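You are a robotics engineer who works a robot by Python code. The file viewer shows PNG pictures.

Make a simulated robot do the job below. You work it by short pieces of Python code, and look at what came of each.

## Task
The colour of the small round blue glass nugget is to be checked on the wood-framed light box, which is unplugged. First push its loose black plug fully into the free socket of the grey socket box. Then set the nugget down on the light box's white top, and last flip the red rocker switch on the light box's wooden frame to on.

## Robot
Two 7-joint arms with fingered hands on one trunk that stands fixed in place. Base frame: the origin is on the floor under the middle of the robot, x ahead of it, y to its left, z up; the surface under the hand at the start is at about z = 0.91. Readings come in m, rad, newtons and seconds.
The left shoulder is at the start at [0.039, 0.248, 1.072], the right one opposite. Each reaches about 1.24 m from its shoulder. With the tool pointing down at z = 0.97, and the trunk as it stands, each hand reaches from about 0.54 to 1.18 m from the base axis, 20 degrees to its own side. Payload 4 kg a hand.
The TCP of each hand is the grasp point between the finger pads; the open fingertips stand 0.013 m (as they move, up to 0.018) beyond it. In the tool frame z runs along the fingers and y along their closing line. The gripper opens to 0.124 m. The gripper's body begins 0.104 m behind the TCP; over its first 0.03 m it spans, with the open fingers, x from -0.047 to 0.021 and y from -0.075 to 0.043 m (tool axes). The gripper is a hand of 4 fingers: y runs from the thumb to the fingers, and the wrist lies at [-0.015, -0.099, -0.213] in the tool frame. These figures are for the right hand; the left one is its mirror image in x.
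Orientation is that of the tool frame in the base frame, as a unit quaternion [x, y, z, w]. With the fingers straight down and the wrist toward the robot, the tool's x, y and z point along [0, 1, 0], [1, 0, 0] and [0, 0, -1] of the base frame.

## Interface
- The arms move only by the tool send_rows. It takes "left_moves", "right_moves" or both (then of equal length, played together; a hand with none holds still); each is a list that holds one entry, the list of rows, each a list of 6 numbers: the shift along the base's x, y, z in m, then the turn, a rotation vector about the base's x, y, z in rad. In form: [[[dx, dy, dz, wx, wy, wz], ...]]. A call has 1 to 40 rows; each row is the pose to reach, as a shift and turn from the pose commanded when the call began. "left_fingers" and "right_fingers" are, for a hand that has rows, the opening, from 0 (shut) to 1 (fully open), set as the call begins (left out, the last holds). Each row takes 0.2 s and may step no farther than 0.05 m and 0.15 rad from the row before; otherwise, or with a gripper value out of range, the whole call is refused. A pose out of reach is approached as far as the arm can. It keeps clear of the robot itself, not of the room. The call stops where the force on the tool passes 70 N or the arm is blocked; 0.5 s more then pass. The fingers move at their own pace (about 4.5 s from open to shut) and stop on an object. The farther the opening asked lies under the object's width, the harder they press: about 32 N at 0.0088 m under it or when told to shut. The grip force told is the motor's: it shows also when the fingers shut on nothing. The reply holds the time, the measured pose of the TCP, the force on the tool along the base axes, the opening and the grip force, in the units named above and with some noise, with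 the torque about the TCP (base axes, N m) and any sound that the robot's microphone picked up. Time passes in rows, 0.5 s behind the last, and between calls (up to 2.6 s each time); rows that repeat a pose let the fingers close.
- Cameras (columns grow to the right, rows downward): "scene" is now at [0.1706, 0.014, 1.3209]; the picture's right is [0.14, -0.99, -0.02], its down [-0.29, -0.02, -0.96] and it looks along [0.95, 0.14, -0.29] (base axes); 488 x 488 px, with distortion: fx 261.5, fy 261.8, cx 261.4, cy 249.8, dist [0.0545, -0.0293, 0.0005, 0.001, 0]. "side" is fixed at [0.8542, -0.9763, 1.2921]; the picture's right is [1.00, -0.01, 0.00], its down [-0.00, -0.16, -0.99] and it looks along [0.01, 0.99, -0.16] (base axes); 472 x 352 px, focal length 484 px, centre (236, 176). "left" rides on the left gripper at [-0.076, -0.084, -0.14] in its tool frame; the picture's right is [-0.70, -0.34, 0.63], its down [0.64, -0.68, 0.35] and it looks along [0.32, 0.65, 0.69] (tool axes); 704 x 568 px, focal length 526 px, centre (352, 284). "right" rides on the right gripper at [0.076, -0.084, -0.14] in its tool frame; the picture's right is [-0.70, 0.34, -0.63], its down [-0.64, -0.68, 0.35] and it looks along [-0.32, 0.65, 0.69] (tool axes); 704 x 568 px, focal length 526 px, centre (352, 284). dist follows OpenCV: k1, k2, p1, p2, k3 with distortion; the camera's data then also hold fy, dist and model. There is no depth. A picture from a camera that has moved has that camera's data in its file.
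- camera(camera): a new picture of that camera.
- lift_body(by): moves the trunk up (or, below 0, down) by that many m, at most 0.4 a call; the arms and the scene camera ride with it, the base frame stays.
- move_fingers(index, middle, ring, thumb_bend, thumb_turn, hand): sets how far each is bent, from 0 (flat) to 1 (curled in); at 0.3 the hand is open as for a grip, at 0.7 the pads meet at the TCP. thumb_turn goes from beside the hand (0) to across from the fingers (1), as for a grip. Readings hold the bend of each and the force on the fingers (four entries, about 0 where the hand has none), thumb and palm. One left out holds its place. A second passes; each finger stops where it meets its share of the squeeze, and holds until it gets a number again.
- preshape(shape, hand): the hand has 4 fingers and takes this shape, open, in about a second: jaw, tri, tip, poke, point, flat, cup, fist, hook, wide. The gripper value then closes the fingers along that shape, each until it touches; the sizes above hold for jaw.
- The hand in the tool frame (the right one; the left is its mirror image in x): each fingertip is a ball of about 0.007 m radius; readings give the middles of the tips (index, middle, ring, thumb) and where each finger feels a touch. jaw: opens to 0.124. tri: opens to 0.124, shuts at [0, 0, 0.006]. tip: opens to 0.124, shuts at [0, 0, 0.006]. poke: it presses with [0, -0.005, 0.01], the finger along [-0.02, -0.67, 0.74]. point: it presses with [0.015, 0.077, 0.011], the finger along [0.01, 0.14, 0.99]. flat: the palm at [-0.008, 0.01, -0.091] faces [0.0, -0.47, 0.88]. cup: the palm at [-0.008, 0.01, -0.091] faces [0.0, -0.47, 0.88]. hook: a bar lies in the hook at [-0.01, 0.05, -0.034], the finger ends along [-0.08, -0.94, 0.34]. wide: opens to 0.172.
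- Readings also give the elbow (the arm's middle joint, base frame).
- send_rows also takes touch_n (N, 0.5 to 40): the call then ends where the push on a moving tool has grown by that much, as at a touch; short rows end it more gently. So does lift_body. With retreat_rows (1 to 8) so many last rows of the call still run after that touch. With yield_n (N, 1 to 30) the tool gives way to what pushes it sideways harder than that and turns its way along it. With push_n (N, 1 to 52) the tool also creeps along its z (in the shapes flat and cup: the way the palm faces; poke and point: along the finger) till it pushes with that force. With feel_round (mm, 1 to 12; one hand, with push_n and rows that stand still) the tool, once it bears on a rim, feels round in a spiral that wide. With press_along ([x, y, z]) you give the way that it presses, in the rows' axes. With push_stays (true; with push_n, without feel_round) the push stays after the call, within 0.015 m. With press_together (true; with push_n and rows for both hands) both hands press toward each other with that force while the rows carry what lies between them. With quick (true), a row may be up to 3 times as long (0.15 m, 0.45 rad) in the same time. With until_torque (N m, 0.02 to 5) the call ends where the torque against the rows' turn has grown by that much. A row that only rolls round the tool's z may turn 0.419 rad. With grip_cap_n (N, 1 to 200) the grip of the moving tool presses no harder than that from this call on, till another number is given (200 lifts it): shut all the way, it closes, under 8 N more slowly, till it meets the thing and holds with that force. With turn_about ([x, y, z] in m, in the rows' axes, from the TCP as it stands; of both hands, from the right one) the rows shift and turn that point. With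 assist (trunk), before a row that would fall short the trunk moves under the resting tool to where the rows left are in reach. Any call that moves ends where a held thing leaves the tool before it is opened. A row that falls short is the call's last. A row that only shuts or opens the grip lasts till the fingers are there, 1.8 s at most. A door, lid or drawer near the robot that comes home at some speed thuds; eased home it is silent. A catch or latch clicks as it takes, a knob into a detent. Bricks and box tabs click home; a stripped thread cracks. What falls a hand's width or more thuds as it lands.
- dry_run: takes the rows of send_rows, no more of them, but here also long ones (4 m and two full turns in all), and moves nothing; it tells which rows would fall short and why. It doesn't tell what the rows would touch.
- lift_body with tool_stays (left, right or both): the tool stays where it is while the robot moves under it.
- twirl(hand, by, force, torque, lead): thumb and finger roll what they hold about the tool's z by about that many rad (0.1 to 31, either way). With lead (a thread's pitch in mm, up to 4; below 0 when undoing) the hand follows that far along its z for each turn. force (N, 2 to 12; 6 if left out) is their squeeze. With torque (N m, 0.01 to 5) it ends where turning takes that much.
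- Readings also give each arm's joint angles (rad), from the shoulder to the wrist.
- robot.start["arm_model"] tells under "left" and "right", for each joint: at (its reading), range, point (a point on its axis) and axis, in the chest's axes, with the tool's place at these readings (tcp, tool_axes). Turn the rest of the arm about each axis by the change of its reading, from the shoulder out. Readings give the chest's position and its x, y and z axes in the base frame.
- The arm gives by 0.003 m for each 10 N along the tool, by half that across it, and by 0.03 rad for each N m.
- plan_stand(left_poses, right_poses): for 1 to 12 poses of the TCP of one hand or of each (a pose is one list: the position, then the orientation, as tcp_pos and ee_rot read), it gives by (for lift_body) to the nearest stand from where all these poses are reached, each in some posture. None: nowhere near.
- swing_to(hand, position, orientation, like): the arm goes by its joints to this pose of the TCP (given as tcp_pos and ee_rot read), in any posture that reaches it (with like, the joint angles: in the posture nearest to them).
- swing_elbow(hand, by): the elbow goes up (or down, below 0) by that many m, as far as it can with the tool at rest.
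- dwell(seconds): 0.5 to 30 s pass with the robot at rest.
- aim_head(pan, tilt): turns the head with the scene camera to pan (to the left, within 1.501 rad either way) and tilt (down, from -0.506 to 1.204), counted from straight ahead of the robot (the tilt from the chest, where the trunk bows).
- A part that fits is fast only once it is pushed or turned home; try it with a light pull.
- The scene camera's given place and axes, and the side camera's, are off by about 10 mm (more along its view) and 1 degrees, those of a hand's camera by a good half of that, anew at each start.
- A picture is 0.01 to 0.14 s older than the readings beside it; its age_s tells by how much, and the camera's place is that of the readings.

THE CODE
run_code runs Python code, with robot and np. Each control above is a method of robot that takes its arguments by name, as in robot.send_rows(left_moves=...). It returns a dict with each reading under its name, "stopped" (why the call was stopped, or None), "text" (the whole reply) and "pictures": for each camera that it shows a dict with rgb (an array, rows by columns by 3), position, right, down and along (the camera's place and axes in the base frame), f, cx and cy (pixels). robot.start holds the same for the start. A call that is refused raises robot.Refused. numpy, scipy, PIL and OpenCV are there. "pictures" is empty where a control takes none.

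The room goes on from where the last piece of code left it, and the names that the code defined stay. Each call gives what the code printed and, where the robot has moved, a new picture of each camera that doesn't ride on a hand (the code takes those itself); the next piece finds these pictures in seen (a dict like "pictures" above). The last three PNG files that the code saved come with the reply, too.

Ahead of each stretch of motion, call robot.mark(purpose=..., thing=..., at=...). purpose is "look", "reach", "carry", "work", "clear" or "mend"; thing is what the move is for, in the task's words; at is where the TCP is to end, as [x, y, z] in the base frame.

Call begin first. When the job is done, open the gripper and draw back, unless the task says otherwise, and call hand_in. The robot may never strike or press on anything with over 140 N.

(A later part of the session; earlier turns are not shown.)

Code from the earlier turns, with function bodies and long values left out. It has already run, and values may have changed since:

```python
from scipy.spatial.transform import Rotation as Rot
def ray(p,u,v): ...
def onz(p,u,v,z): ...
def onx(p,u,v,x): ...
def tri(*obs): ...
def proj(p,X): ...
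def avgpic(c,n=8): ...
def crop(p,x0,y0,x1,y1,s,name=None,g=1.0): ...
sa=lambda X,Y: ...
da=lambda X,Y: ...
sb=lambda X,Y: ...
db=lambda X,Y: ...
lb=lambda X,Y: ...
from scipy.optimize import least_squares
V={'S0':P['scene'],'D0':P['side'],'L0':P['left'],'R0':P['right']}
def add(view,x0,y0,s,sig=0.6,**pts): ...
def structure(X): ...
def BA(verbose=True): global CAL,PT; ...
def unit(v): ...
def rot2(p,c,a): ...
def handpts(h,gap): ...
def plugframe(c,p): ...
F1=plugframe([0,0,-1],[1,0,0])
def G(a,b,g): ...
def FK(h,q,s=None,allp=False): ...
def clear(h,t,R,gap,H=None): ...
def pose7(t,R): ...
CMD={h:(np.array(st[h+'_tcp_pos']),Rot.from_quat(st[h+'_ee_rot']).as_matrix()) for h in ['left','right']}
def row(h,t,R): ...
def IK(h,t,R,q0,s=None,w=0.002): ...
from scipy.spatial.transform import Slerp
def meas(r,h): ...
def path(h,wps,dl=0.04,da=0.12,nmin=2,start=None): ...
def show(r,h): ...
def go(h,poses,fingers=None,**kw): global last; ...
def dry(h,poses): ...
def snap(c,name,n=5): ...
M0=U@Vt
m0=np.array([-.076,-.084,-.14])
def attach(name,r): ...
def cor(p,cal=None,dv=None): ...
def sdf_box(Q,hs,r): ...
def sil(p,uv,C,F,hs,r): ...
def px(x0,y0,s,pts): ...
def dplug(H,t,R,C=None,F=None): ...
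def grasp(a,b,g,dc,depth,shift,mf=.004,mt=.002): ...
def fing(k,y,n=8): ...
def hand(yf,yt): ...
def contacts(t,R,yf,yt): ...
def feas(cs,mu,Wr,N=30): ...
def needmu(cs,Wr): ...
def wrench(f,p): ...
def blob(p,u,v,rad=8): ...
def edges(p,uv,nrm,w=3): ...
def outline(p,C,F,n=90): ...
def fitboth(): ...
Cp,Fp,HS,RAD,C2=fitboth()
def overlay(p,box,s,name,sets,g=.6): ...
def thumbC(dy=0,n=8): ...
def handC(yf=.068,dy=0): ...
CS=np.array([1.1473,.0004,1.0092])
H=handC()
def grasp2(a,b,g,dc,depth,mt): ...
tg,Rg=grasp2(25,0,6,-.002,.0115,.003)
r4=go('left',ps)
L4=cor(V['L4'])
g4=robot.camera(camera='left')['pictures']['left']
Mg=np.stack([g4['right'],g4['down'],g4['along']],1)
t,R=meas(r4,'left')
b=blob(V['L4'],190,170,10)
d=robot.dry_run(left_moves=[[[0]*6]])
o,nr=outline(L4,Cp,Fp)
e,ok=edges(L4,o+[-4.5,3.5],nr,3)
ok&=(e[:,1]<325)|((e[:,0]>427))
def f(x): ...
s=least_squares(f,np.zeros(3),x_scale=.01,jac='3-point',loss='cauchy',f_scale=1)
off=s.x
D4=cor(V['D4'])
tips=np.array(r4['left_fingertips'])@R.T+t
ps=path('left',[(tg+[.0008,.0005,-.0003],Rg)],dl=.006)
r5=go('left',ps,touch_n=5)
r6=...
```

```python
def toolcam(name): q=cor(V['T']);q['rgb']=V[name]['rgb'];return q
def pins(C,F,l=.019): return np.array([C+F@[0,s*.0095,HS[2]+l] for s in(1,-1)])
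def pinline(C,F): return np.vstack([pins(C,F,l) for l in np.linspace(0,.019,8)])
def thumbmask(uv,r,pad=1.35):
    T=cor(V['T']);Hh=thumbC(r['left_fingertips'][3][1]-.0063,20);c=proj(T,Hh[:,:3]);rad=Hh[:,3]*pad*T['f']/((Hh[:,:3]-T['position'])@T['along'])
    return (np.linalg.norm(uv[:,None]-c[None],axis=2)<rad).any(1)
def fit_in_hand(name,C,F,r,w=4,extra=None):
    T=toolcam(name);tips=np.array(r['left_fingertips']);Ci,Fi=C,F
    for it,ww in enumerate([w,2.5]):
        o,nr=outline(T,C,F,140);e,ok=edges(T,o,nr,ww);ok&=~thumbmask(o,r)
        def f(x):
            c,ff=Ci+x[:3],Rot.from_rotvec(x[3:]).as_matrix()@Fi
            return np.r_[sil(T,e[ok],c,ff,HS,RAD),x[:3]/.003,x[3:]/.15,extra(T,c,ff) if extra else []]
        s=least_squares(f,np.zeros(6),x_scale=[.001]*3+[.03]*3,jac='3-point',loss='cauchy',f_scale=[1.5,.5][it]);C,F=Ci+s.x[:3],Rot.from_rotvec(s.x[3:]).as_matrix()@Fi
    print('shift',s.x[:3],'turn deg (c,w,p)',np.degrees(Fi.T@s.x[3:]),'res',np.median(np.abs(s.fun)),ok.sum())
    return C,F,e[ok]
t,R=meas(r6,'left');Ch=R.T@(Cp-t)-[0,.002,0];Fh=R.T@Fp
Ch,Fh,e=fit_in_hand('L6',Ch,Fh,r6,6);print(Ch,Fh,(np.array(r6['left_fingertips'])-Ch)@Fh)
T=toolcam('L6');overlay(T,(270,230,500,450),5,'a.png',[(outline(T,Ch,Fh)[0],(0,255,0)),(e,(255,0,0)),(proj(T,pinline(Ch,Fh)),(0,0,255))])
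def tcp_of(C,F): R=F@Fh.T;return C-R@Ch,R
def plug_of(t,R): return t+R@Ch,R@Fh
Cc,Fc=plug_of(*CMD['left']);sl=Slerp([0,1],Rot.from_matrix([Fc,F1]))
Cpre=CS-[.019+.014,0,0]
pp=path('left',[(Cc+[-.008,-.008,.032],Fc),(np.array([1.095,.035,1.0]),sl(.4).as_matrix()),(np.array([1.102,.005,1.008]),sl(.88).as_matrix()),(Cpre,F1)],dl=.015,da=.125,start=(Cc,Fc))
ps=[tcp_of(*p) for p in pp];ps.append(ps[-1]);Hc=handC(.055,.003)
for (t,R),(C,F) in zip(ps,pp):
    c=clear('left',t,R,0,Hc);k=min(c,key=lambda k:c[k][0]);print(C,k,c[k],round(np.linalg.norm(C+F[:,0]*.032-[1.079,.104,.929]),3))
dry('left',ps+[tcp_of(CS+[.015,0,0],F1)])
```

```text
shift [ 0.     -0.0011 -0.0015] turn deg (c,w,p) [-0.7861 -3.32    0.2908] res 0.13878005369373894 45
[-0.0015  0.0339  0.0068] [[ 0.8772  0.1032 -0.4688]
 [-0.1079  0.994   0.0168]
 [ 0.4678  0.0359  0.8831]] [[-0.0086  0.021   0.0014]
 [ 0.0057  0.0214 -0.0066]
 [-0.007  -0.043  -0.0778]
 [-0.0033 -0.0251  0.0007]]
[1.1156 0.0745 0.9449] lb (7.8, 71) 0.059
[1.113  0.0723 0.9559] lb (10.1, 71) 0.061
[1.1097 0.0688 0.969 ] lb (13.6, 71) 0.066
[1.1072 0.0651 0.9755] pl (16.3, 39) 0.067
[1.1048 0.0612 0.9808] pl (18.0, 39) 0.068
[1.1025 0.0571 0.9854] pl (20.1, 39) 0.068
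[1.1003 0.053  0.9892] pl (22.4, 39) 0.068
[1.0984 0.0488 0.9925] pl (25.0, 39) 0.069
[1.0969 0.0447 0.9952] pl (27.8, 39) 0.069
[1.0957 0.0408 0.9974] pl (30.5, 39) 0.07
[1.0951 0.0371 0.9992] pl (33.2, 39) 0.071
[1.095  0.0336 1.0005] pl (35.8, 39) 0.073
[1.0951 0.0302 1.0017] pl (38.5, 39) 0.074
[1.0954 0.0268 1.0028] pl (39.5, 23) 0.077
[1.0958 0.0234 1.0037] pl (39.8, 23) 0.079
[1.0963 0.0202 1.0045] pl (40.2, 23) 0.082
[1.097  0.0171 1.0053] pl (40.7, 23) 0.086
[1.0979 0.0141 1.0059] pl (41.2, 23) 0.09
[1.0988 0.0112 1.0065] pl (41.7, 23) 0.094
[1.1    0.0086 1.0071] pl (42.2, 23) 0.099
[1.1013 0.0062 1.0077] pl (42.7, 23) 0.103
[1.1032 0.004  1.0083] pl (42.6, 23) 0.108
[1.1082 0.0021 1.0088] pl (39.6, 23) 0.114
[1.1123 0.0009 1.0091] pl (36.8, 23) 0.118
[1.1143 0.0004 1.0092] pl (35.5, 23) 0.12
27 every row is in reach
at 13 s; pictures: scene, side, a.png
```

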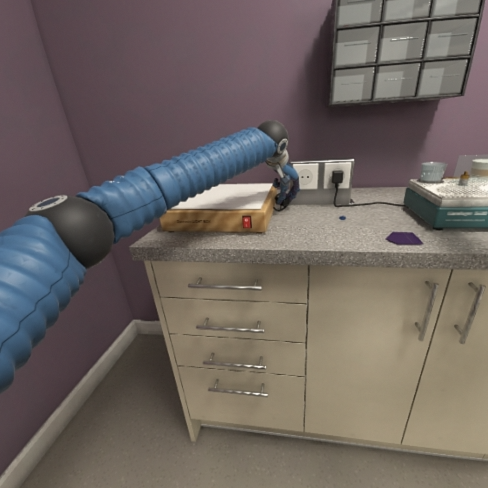

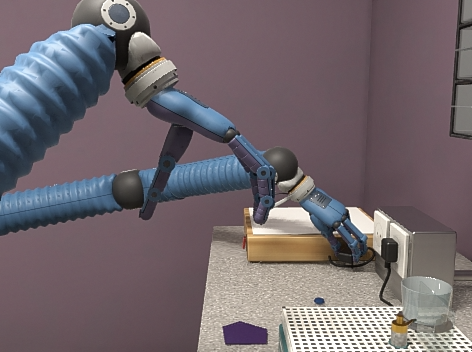

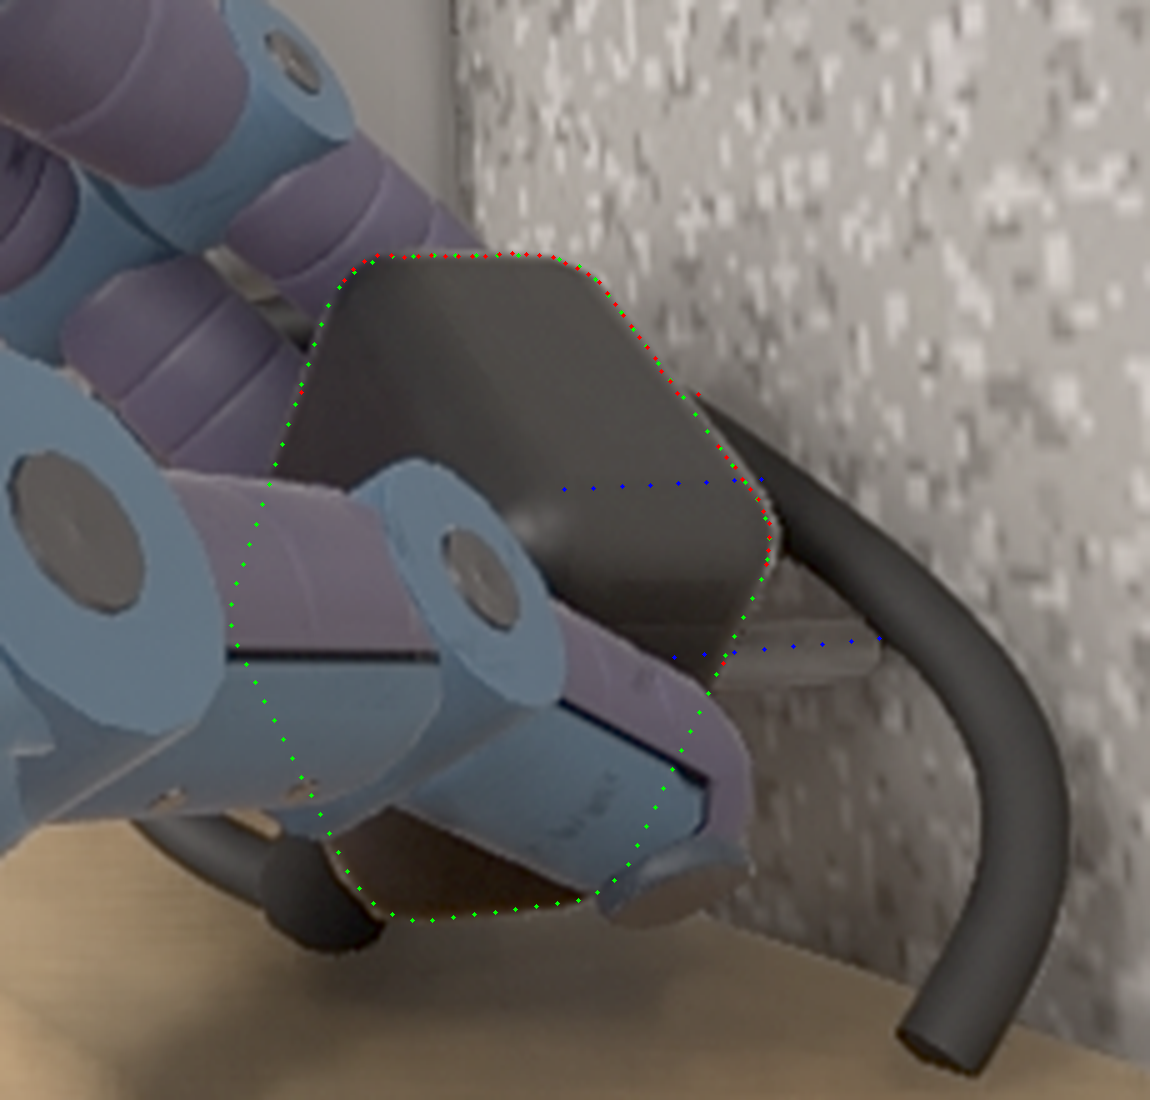

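```python
robot.mark(purpose='carry',thing='loose black plug',at=[float(x) for x in ps[-1][0]])
r7=go('left',ps)
def look(n,r):
    snap('left','L%s'%n);snap('side','D%s'%n);V['L%s'%n]['g']=dict(V['L%s'%n]);attach('L%s'%n,r)
    g=V['L%s'%n]['g'];Mg=np.stack([g['right'],g['down'],g['along']],1);Rt=Mg@M0.T;U,_,Vt=np.linalg.svd(Rt);Rt=U@Vt
    V['L%s'%n]['gt']=(g['position']-Rt@m0,Rt);print('cam-based tcp - cmd',g['position']-Rt@m0-CMD['left'][0],Rot.from_matrix(Rt@CMD['left'][1].T).as_rotvec())
look(7,r7);T=toolcam('L7');Lg=cor(V['L7']['g'])
overlay(T,(0,0,704,568),2,'a.png',[(outline(T,Ch,Fh)[0],(0,255,0)),(proj(T,pinline(Ch,Fh)),(0,0,255)),(proj(Lg,[PT['h1'],PT['h2']]),(255,0,0))],.7)
crop(V['D7'],290,170,420,290,9,'b.png',0.7)
```

```text
t 18.6 stopped: None
   tcp_pos [1.1052, -0.0326, 1.0089]
   ee_rot [0.035, 0.855, 0.043, 0.516]
   wrist_force [-0.9, 1.9, -1.4]
   moment [0.04, 0.05, 0.03]
   grip_width 0.031
   gripper_force 19.3
   bend [0.39, 0.4, 0.95, 0.76, 1.0]
   finger forces [11.7, 9.0, 0.1, 0.0, 18.7, 0.0]
   fingertips [[-0.0078, 0.0555, 0.0053], [0.0088, 0.0544, 0.0044], [0.0244, -0.0094, -0.0667], [-0.0055, 0.0088, 0.0052]]
   joint angles [1.829, -0.014, -1.18, 0.932, 0.021, -1.703, 2.484]
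   elbow [0.5826, 0.2106, 0.9616]
  > left_touch: [[-0.0078, 0.0505, 0.0051], [0.0086, 0.0489, 0.0049], -, [-0.006, 0.0155, -0.0027]]
  > left joints allow a turn about the tool's z of: [6.283, -0.873]
   err [-0.0018  0.0008  0.0015] [ 0.0016 -0.0042  0.0009]
cam-based tcp - cmd [-0.0017 -0.0005  0.0015] [ 0.0005 -0.0042 -0.0016]
at 19 s; pictures: scene, side, a.png, b.png
```

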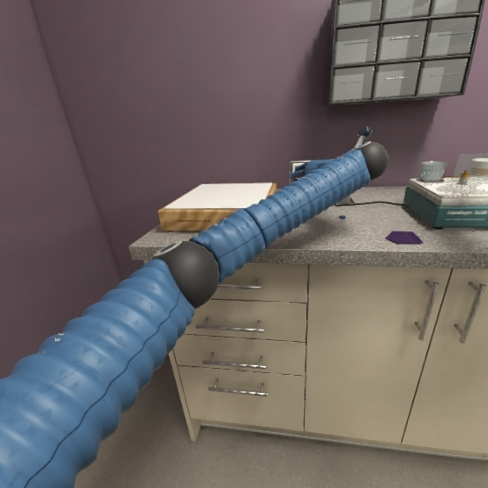

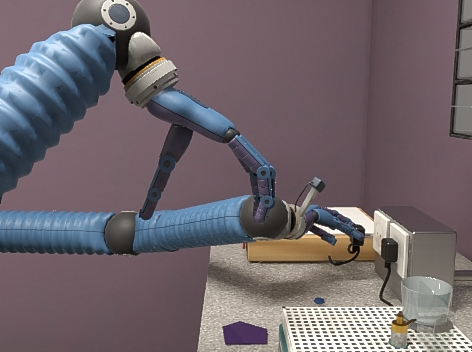

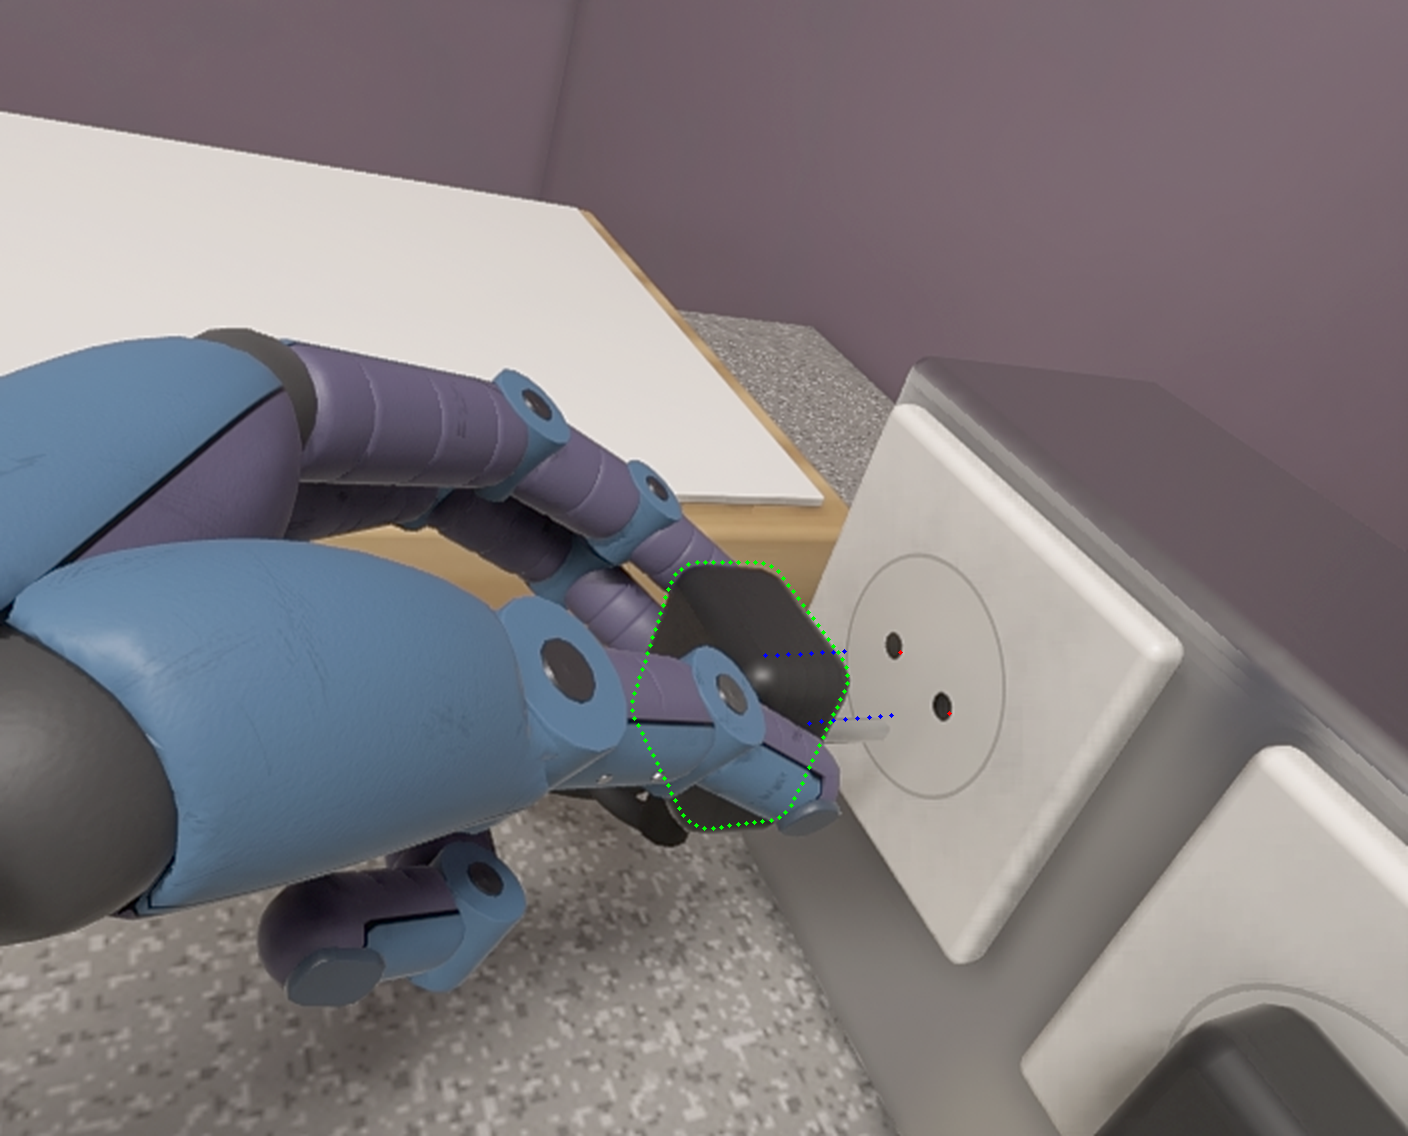

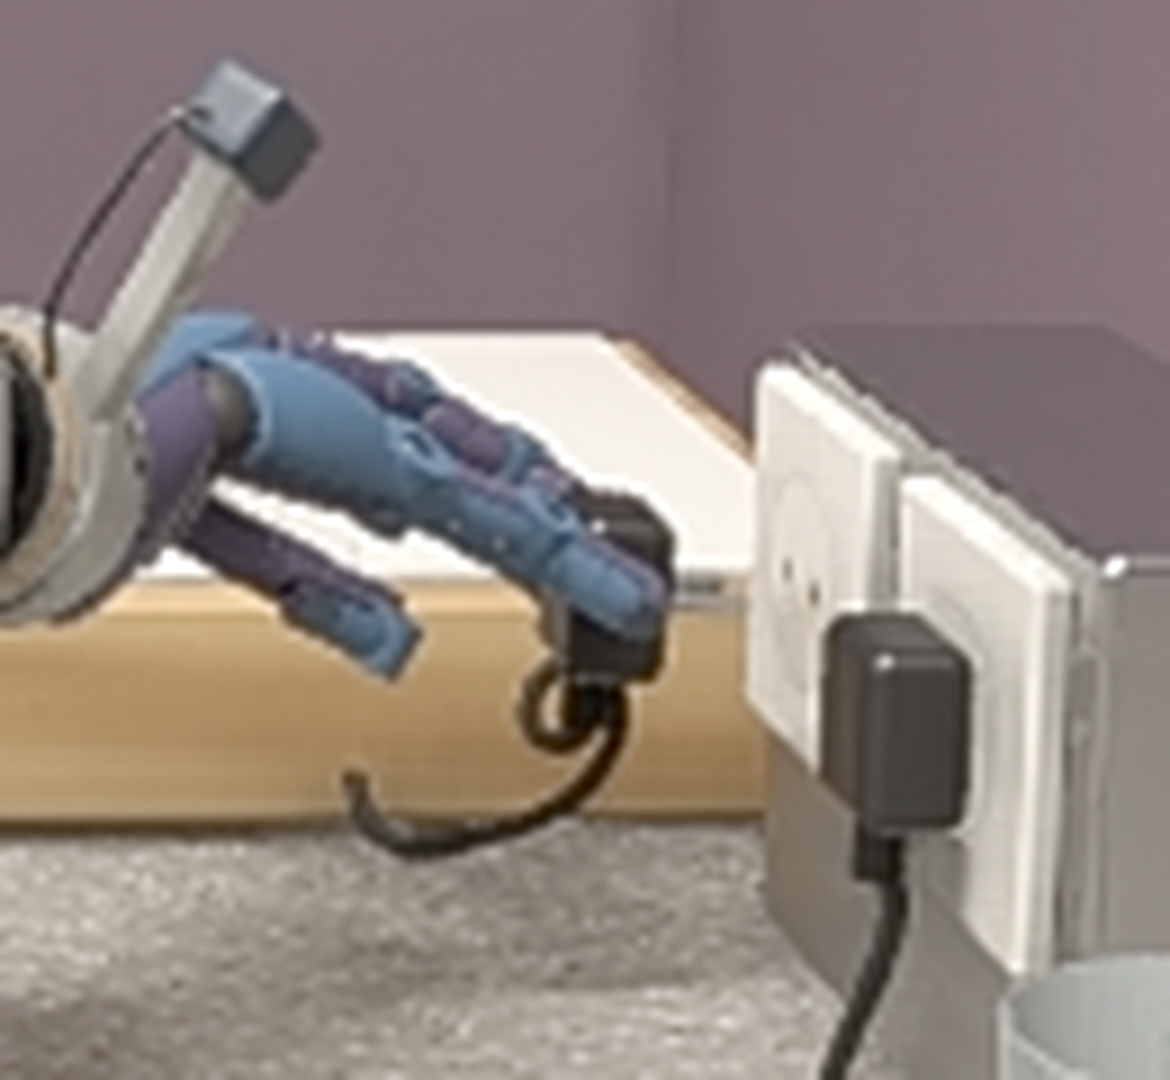

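```python
Ch7,Fh7,e=fit_in_hand('L7',Ch,Fh,r7,5)
robot.mark(purpose='work',thing='loose black plug',at=[float(x) for x in tcp_of(CS,F1)[0]])
r8=robot.move_fingers(hand='left',index=0.445,middle=0.44,thumb_bend=0.825);show(r8,'left')
look(8,r8);Ch,Fh,e=fit_in_hand('L8',Ch7,Fh7,r8,5);print(Ch,Fh,(np.array(r8['left_fingertips'])-Ch)@Fh)
T=toolcam('L8');Lg=cor(V['L8']['g'])
overlay(T,(290,250,530,450),6,'a.png',[(outline(T,Ch,Fh)[0],(0,255,0)),(e,(255,0,0)),(proj(T,pinline(Ch,Fh)),(0,0,255)),(proj(Lg,[PT['h1'],PT['h2']]),(255,0,0))],.6)
D=cor(V['D8']);Cw,Fw=plug_of(*V['L8']['gt']);print(Cw,Fw)
overlay(D,(325,210,395,275),16,'b.png',[(outline(D,Cw,Fw)[0],(0,255,0)),(proj(D,pinline(Cw,Fw)),(0,0,255)),(proj(D,[PT['h1'],PT['h2']]),(255,0,0))],.7)
```

```text
shift [ 0.0004 -0.0012 -0.0009] turn deg (c,w,p) [ 0.1774  4.2632 -1.2608] res 0.14598886021923713 72
t 19.5 stopped: None
   tcp_pos [1.1053, -0.0331, 1.0086]
   ee_rot [0.036, 0.855, 0.043, 0.516]
   wrist_force [0.3, 1.5, -1.8]
   moment [-0.02, 0.05, 0.05]
   grip_width 0.031
   gripper_force 14.1
   bend [0.39, 0.4, 0.95, 0.79, 1.0]
   finger forces [7.3, 7.2, 0.0, 0.0, 12.9, 0.1]
   fingertips [[-0.0082, 0.055, 0.0039], [0.0088, 0.0544, 0.0044], [0.0244, -0.0094, -0.0667], [-0.0067, 0.0092, 0.0066]]
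   joint angles [1.829, -0.016, -1.182, 0.932, 0.021, -1.703, 2.482]
   elbow [0.5869, 0.2076, 0.9625]
  > left_touch: [[-0.0082, 0.051, 0.0052], [0.0088, 0.0482, 0.0042], -, [-0.0058, 0.0141, 0.0072]]
cam-based tcp - cmd [-0.0015 -0.001   0.0011] [ 0.0015 -0.0035 -0.0028]
shift [ 0.0001 -0.0001  0.0002] turn deg (c,w,p) [-3.7796 -2.797   3.0628] res 0.14417343566006408 72
[-0.001   0.0325  0.0061] [[ 0.8926  0.1011 -0.4394]
 [-0.0755  0.9943  0.0754]
 [ 0.4445 -0.0341  0.8951]] [[-0.0091  0.0217  0.0029]
 [ 0.0063  0.0228 -0.0042]
 [-0.0065 -0.0366 -0.0795]
 [-0.0031 -0.0238  0.0012]]
[ 1.112  -0.002   1.0101] [[-0.0236 -0.0582  0.998 ]
 [ 0.0346  0.9977  0.059 ]
 [-0.9991  0.0359 -0.0216]]
at 20 s; pictures: scene, side, a.png, b.png
```

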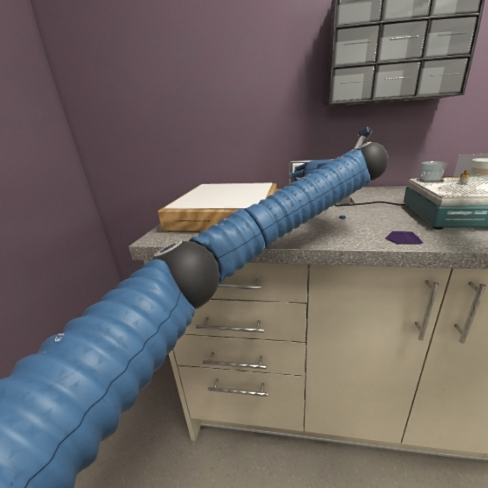

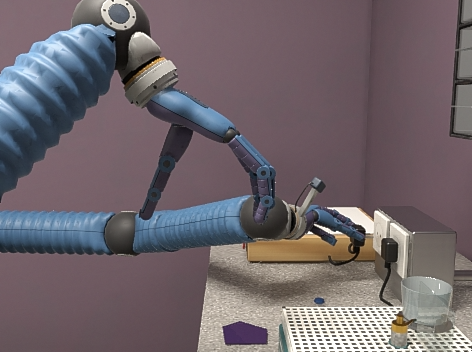

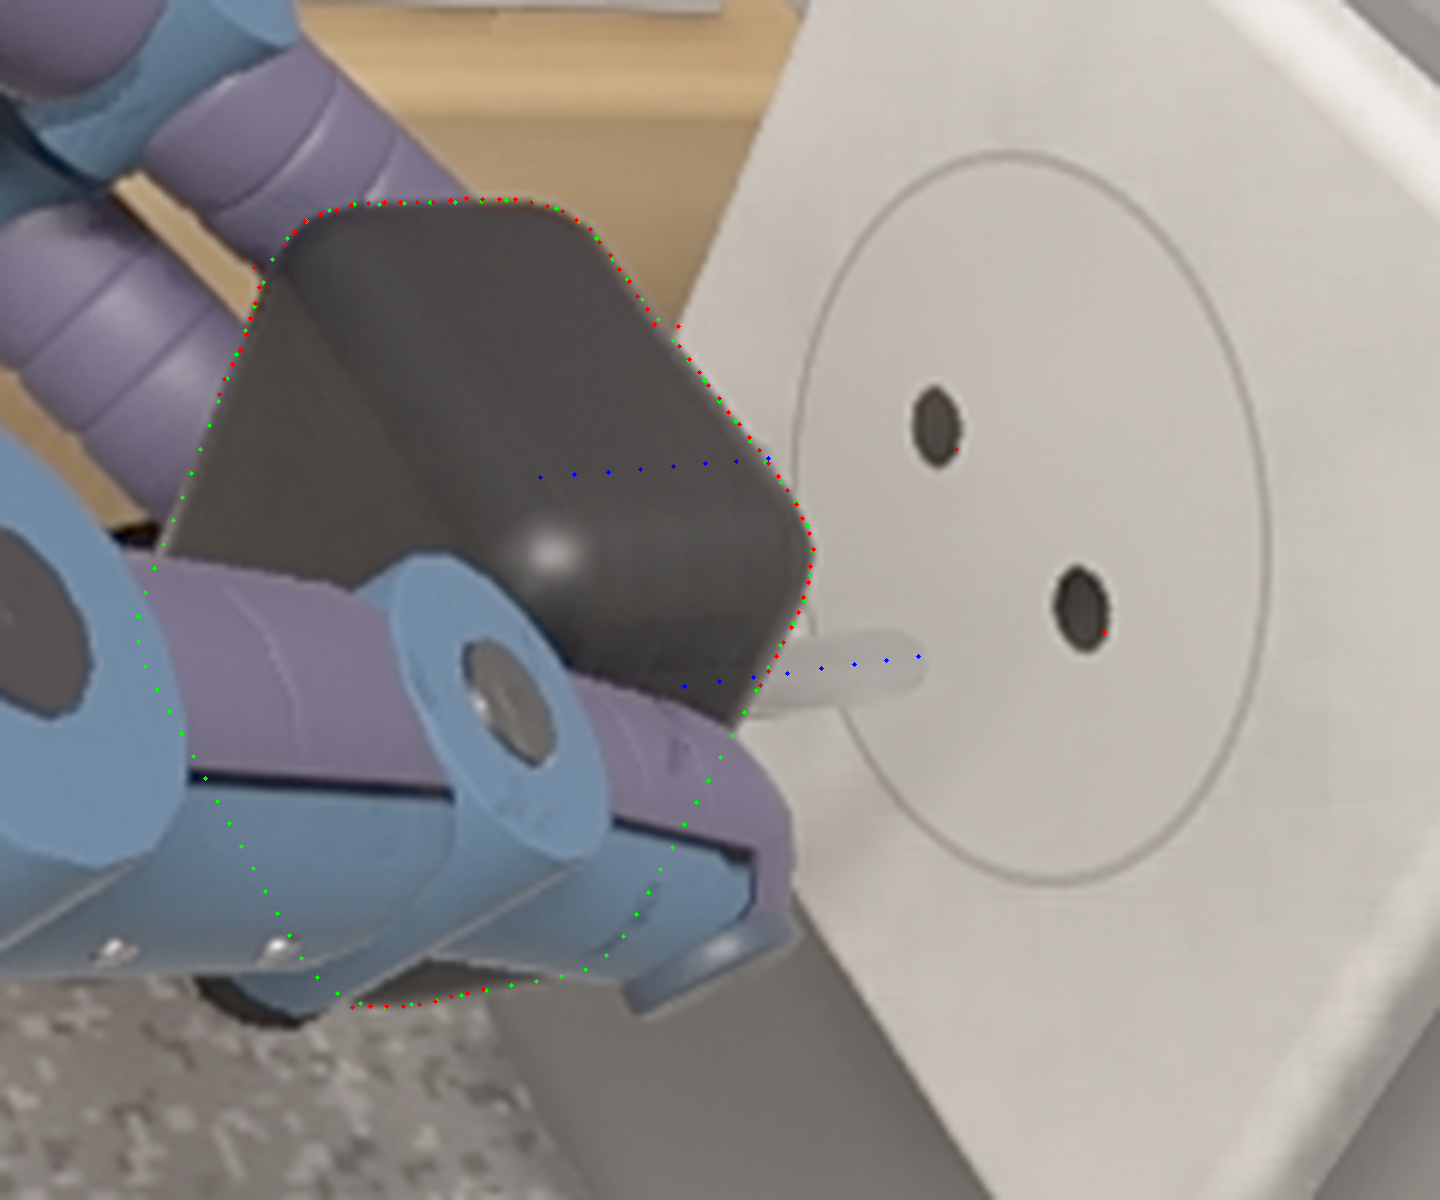

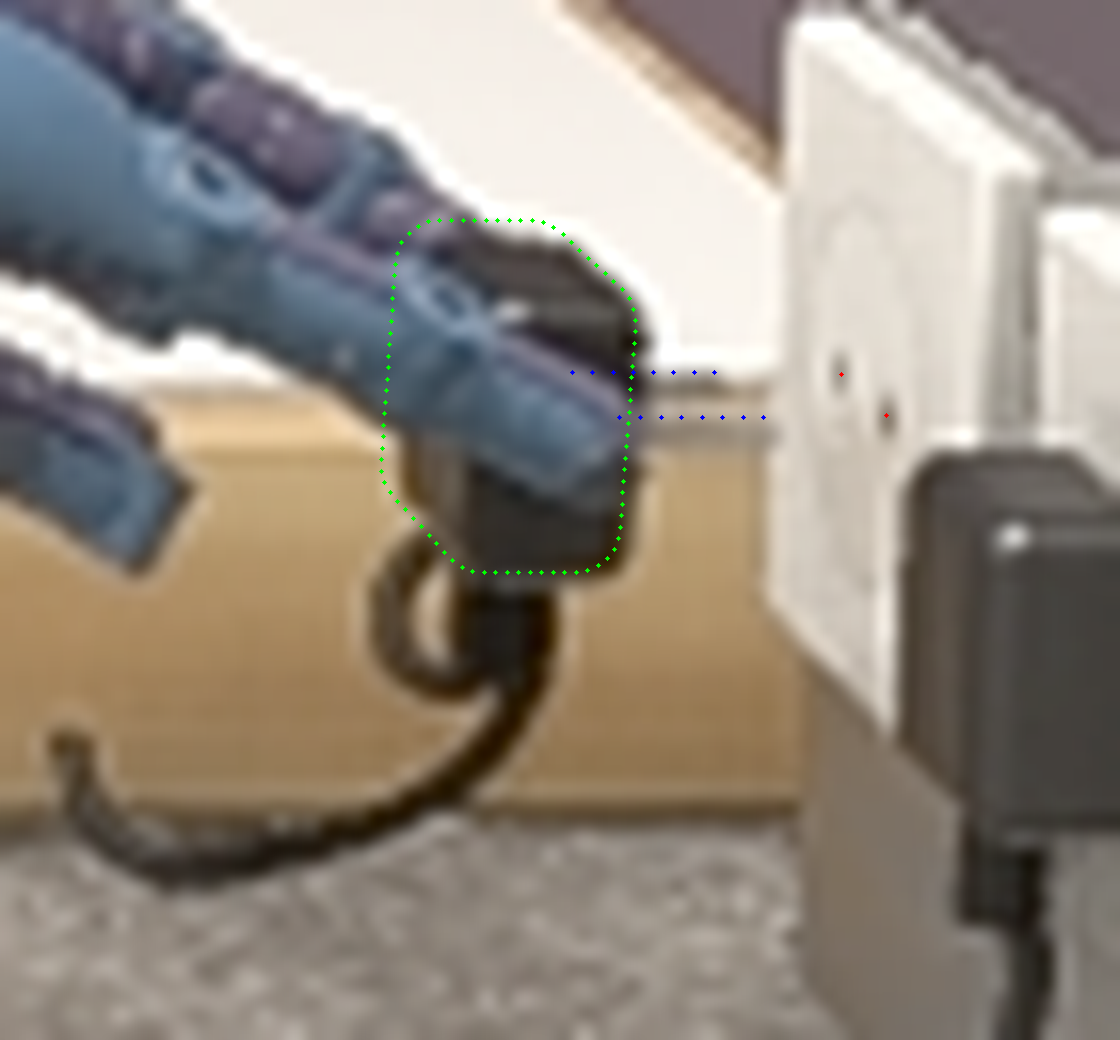

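```python
from scipy.ndimage import map_coordinates,gaussian_filter
SC=(PT['h1']+PT['h2'])/2
def ringpts(p,c,rad,w=5):
    th=np.linspace(0,2*np.pi,72,endpoint=False);d=np.stack([0*th,np.cos(th),np.sin(th)],1)
    o=proj(p,c+rad*d);tn=np.roll(o,-1,0)-np.roll(o,1,0);nr=np.stack([tn[:,1],-tn[:,0]],1);nr/=np.linalg.norm(nr,axis=1)[:,None]
    g=gaussian_filter(p['rgb'].astype(float).mean(2),.7);s=np.arange(-w,w+.01,.1);out=[]
    for a,n in zip(o,nr):
        pr=map_coordinates(g,[a[1]+s*n[1]-.5,a[0]+s*n[0]-.5],order=3,mode='nearest');i=pr.argmin()
        if 15<i<len(s)-15 and min(pr[0],pr[-1])>120 and pr[i]>90 and min(pr[i-15],pr[i+15])-pr[i]>5: out.append(a+s[i]*n)
    return np.array(out)
L3=cor(V['L3']);rp=ringpts(L3,SC,.0245);X=np.array([onx(L3,*a,SC[0]) for a in rp])
s=least_squares(lambda x:np.linalg.norm(X[:,1:]-x[:2],axis=1)-x[2],[0,1.01,.024]);print(len(rp),s.x,SC,np.std(s.fun));RR0=s.x[2]
def cblob(p,u,v,rad=10):
    g=p['rgb'].astype(float).mean(2);u0,v0=int(u),int(v);a=g[v0-rad:v0+rad+1,u0-rad:u0+rad+1];w=np.clip((np.percentile(a,70)*.85-a),0,60);yy,xx=np.mgrid[:a.shape[0],:a.shape[1]]
    return np.array([u0-rad+.5+(w*xx).sum()/w.sum(),v0-rad+.5+(w*yy).sum()/w.sum()])
def fit_socket(p,holes,c0,rot=False):
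    rp=ringpts(p,c0,RR0,6)
    def f(x):
        c=c0+x[:3];F=Rot.from_rotvec(x[3:]).as_matrix();r=[]
        for a in rp:
            o,d=ray(p,*a);X=o+d*((c-o)@F[:,0])/(d@F[:,0]);r.append((np.linalg.norm(X-c)-RR0)/.0004)
        for sg,uv in holes: r+=list((proj(p,c+F[:,1]*sg*.0095)[0]-uv)*3)
        return np.r_[r,x[3:]/(1 if rot else .001)]
    s=least_squares(f,np.zeros(6),x_scale=.01,jac='3-point',loss='soft_l1');print('socket',len(rp),c0+s.x[:3],s.x[3:],np.std(s.fun));return c0+s.x[:3]
hs=[(1,cblob(Lg,446,321)),(-1,cblob(Lg,470,351.5))];print(hs)
c0=(onx(Lg,*hs[0][1],SC[0])+onx(Lg,*hs[1][1],SC[0]))/2;print(c0)
fit_socket(Lg,hs,c0,True);S8=fit_socket(Lg,hs,c0)
def pinextra(uvs,tip=None,wt=1.):
    def ex(T,c,ff):
        a,b=proj(T,[pins(c,ff,0)[1],pins(c,ff,.017)[1]]);d=unit(b-a);n=np.array([-d[1],d[0]])
        return np.repeat((np.array(uvs)-a)@n*wt,5)
    return ex
crop(T,405,340,455,385,20,'a.png',1.6)
print('pins',pins(Cw,Fw))
```

```text
29 [0.0004 1.0091 0.0248] [1.1593 0.0004 1.0092] 2.6458485757049937e-05
[(1, array([446.1048, 321.2889])), (-1, array([470.3084, 351.5851]))]
[1.1593 0.003  1.009 ]
socket 62 [1.1576 0.0015 1.0104] [-0.0006 -0.0043 -0.0042] 0.08029137791235044
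socket 62 [1.158  0.0019 1.0101] [ 0.     -0.0001 -0.0002] 0.15534843417199945
pins [[ 1.1423  0.0093  1.0098]
 [ 1.1434 -0.0096  1.0091]]
at 20 s; pictures: a.png
```

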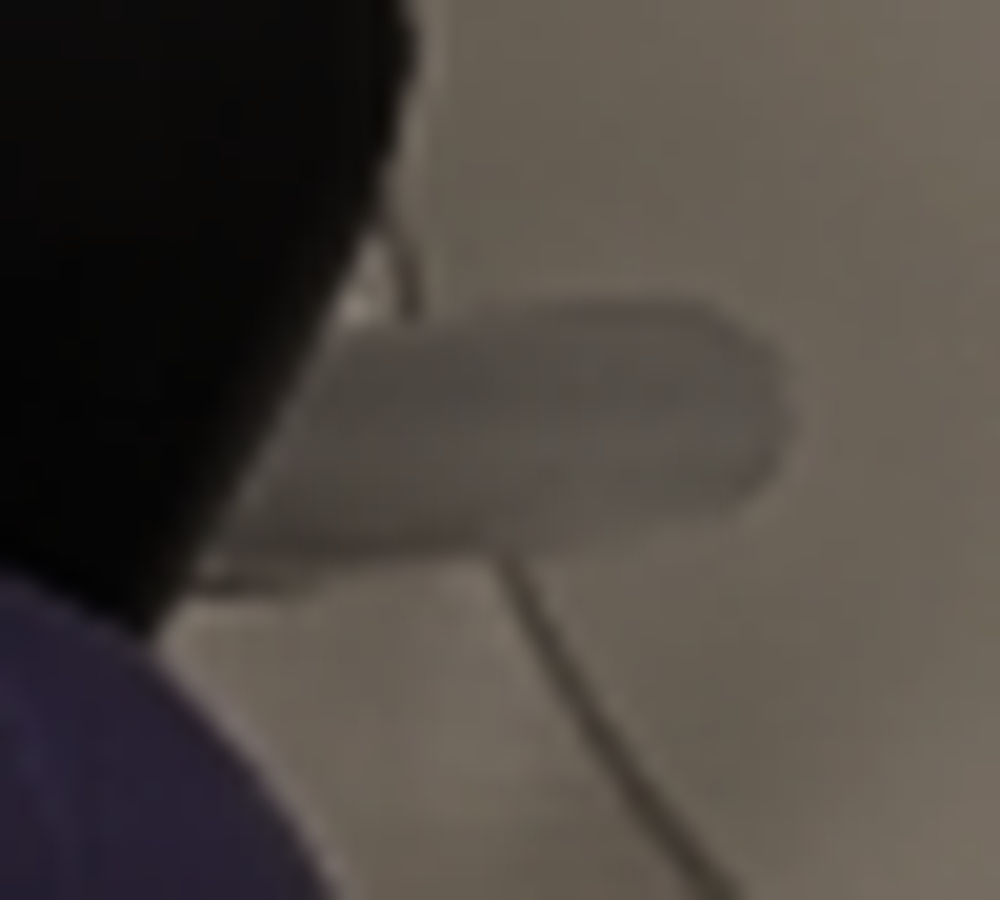

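```python
Ch,Fh,e=fit_in_hand('L8',Ch,Fh,r8,3,pinextra([(427.5,361.85),(439.5,360.4)]))
ta,Ra=V['L8']['gt'];Cw,Fw=plug_of(ta,Ra);print(Cw,Fw,pins(Cw,Fw))
F1s=Rot.from_rotvec([0,-.002,-.001]).as_matrix()@F1
def cmd_for(C,F,ta,Ra):
    t,R=tcp_of(C,F);return CMD['left'][0]+t-ta,R@Ra.T@CMD['left'][1]
A=cmd_for(S8-[.031+.005,0,0],F1s,ta,Ra);B=cmd_for(S8-[.031-.006,0,0],F1s,ta,Ra)
ps=path('left',[A,B],dl=.003,da=.025);print(len(ps),A[0]-CMD['left'][0])
r9=go('left',ps,touch_n=6)
look(9,r9);Ch9,Fh9,e=fit_in_hand('L9',Ch,Fh,r9,5)
def report(n,Ch,Fh,e):
    T=toolcam('L%s'%n);Lg=cor(V['L%s'%n]['g']);ta,Ra=V['L%s'%n]['gt'];Cw,Fw=ta+Ra@Ch,Ra@Fh
    print('plug',Cw,'rot err deg',np.degrees(Rot.from_matrix(Fw@F1s.T).as_rotvec()),'pins-socket',pins(Cw,Fw)-S8)
    overlay(T,(290,250,530,450),6,'a.png',[(outline(T,Ch,Fh)[0],(0,255,0)),(proj(T,pinline(Ch,Fh)),(0,0,255)),(proj(Lg,[S8+[0,.0095,0],S8-[0,.0095,0]]),(255,0,0))],.7)
    crop(V['D%s'%n],320,205,410,285,13,'b.png',.7)
report(9,Ch9,Fh9,e)
```

```text
shift [-0.     -0.0001 -0.0001] turn deg (c,w,p) [ 0.2279  0.343  -0.0927] res 0.124318453927905 71
[ 1.1119 -0.002   1.0102] [[-0.0295 -0.0543  0.9981]
 [ 0.0326  0.9979  0.0553]
 [-0.999   0.0342 -0.0277]] [[ 1.1422  0.0091  1.0097]
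 [ 1.1433 -0.0098  1.009 ]]
9 [0.0083 0.0043 0.0007]
t 21.6 stopped: None
   tcp_pos [1.1236, -0.0295, 1.0104]
   ee_rot [0.05, 0.847, 0.019, 0.53]
   wrist_force [-2.8, -0.4, -0.5]
   moment [0.01, 0.01, 0.07]
   grip_width 0.031
   gripper_force 13.7
   bend [0.39, 0.4, 0.95, 0.79, 1.0]
   finger forces [7.0, 6.8, 0.1, 0.0, 13.1, 0.0]
   fingertips [[-0.0082, 0.055, 0.0039], [0.0092, 0.0531, 0.0047], [0.0244, -0.0094, -0.0667], [-0.0067, 0.0092, 0.0066]]
   joint angles [1.82, -0.005, -1.161, 0.915, 0.016, -1.614, 2.492]
   elbow [0.5865, 0.2129, 0.9577]
  > left_touch: [[-0.009, 0.0498, 0.0046], [0.0087, 0.0492, 0.0049], -, [-0.0053, 0.0138, 0.0068]]
  > left joints allow a turn about the tool's z of: [6.283, -0.873]
   err [-0.0027 -0.0004  0.0022] [ 0.0089 -0.003   0.0049]
cam-based tcp - cmd [-0.0029 -0.0007  0.0004] [ 0.0067 -0.0028  0.0022]
shift [0.0003 0.     0.0002] turn deg (c,w,p) [-0.3113  0.9061  0.1726] res 0.15568544462092634 70
plug [1.1315 0.0023 1.0091] rot err deg [0.4726 0.9542 0.5887] pins-socket [[ 0.0043  0.0102 -0.0013]
 [ 0.0045 -0.0087 -0.0015]]
at 22 s; pictures: scene, side, a.png, b.png
```

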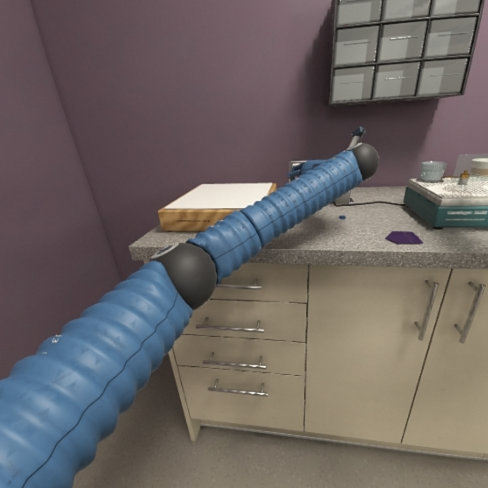

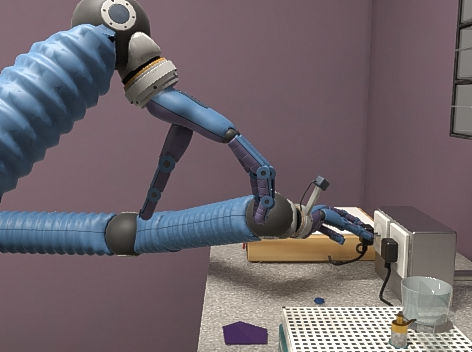

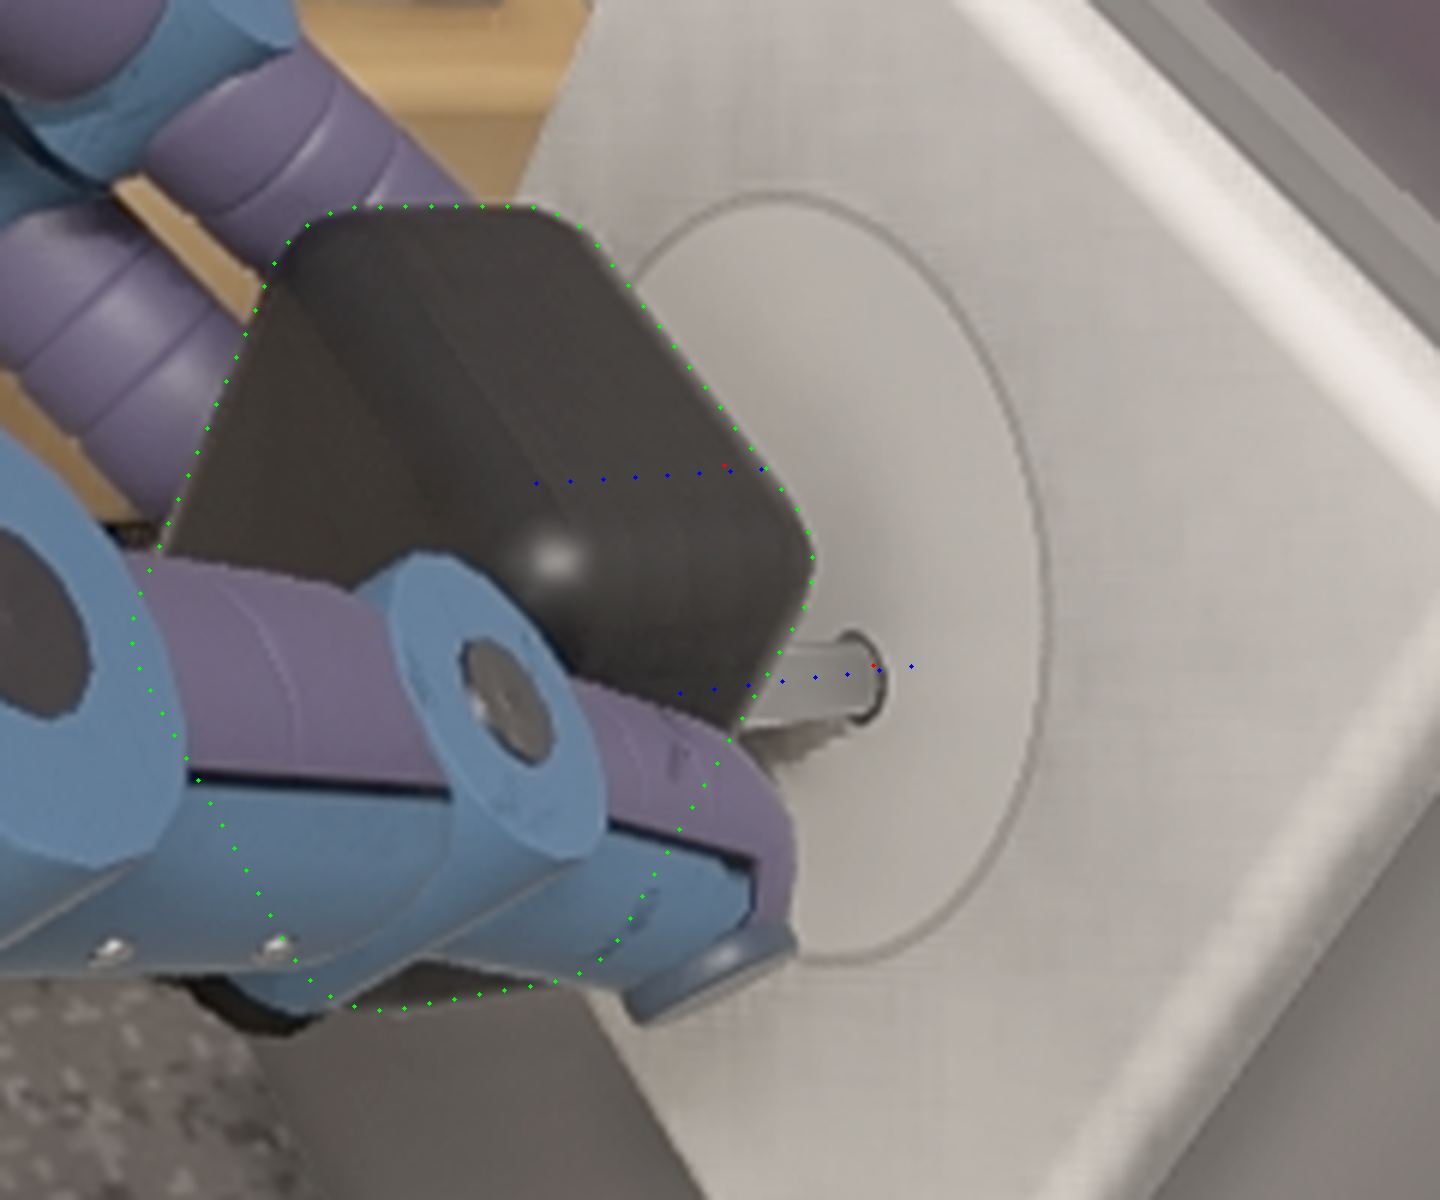

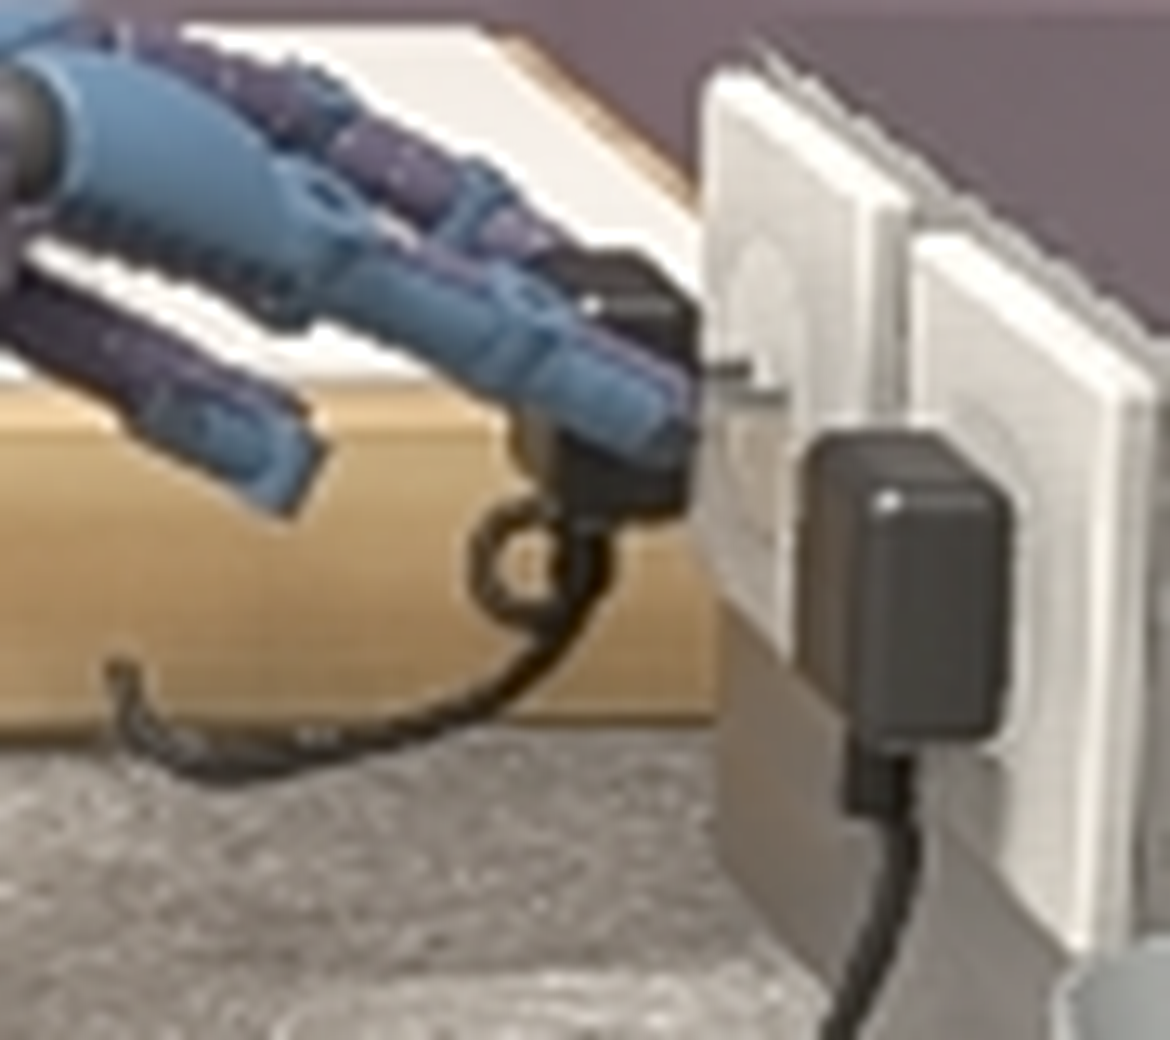

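```python
t,R=CMD['left'];ps=path('left',[(t+[.019,0,0],R)],dl=.003)
r10=go('left',ps,touch_n=24)
look(10,r10);Ch10,Fh10,e=fit_in_hand('L10',Ch9,Fh9,r10,7);report(10,Ch10,Fh10,e)
```

```text
t 23.8 stopped: None
   tcp_pos [1.1372, -0.0309, 1.0114]
   ee_rot [0.042, 0.846, 0.019, 0.531]
   wrist_force [-20.4, 0.5, 0.4]
   moment [-0.02, -0.05, 0.61]
   grip_width 0.0309
   gripper_force 14.6
   bend [0.39, 0.4, 0.95, 0.79, 1.0]
   finger forces [7.7, 7.6, 0.0, 0.1, 14.3, 0.1]
   fingertips [[-0.0071, 0.0553, 0.0041], [0.0104, 0.0531, 0.0037], [0.0244, -0.0094, -0.0667], [-0.0041, 0.0092, 0.0073]]
   joint angles [1.915, -0.016, -1.358, 0.824, 0.213, -1.564, 2.592]
   elbow [0.5853, 0.2052, 0.9996]
  > left_touch: [[-0.0078, 0.0497, 0.0044], [0.0083, 0.0488, 0.0044], -, [-0.0046, 0.0139, 0.0071]]
  > left joints allow a turn about the tool's z of: [6.283, -0.873]
   err [-0.0081 -0.0018  0.0032] [ 0.0004 -0.006   0.0183]
cam-based tcp - cmd [-0.0099 -0.0017  0.003 ] [ 0.0009 -0.0044  0.0172]
shift [ 0.0019 -0.0002 -0.0019] turn deg (c,w,p) [ 0.7674  0.9966 -0.215 ] res 0.13506586887862976 70
plug [1.1404 0.0014 1.0107] rot err deg [-0.1016  1.8581  0.6813] pins-socket [[ 0.0132  0.0094 -0.0003]
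 [ 0.0134 -0.0096 -0.0003]]
at 24 s; pictures: scene, side, a.png, b.png
```

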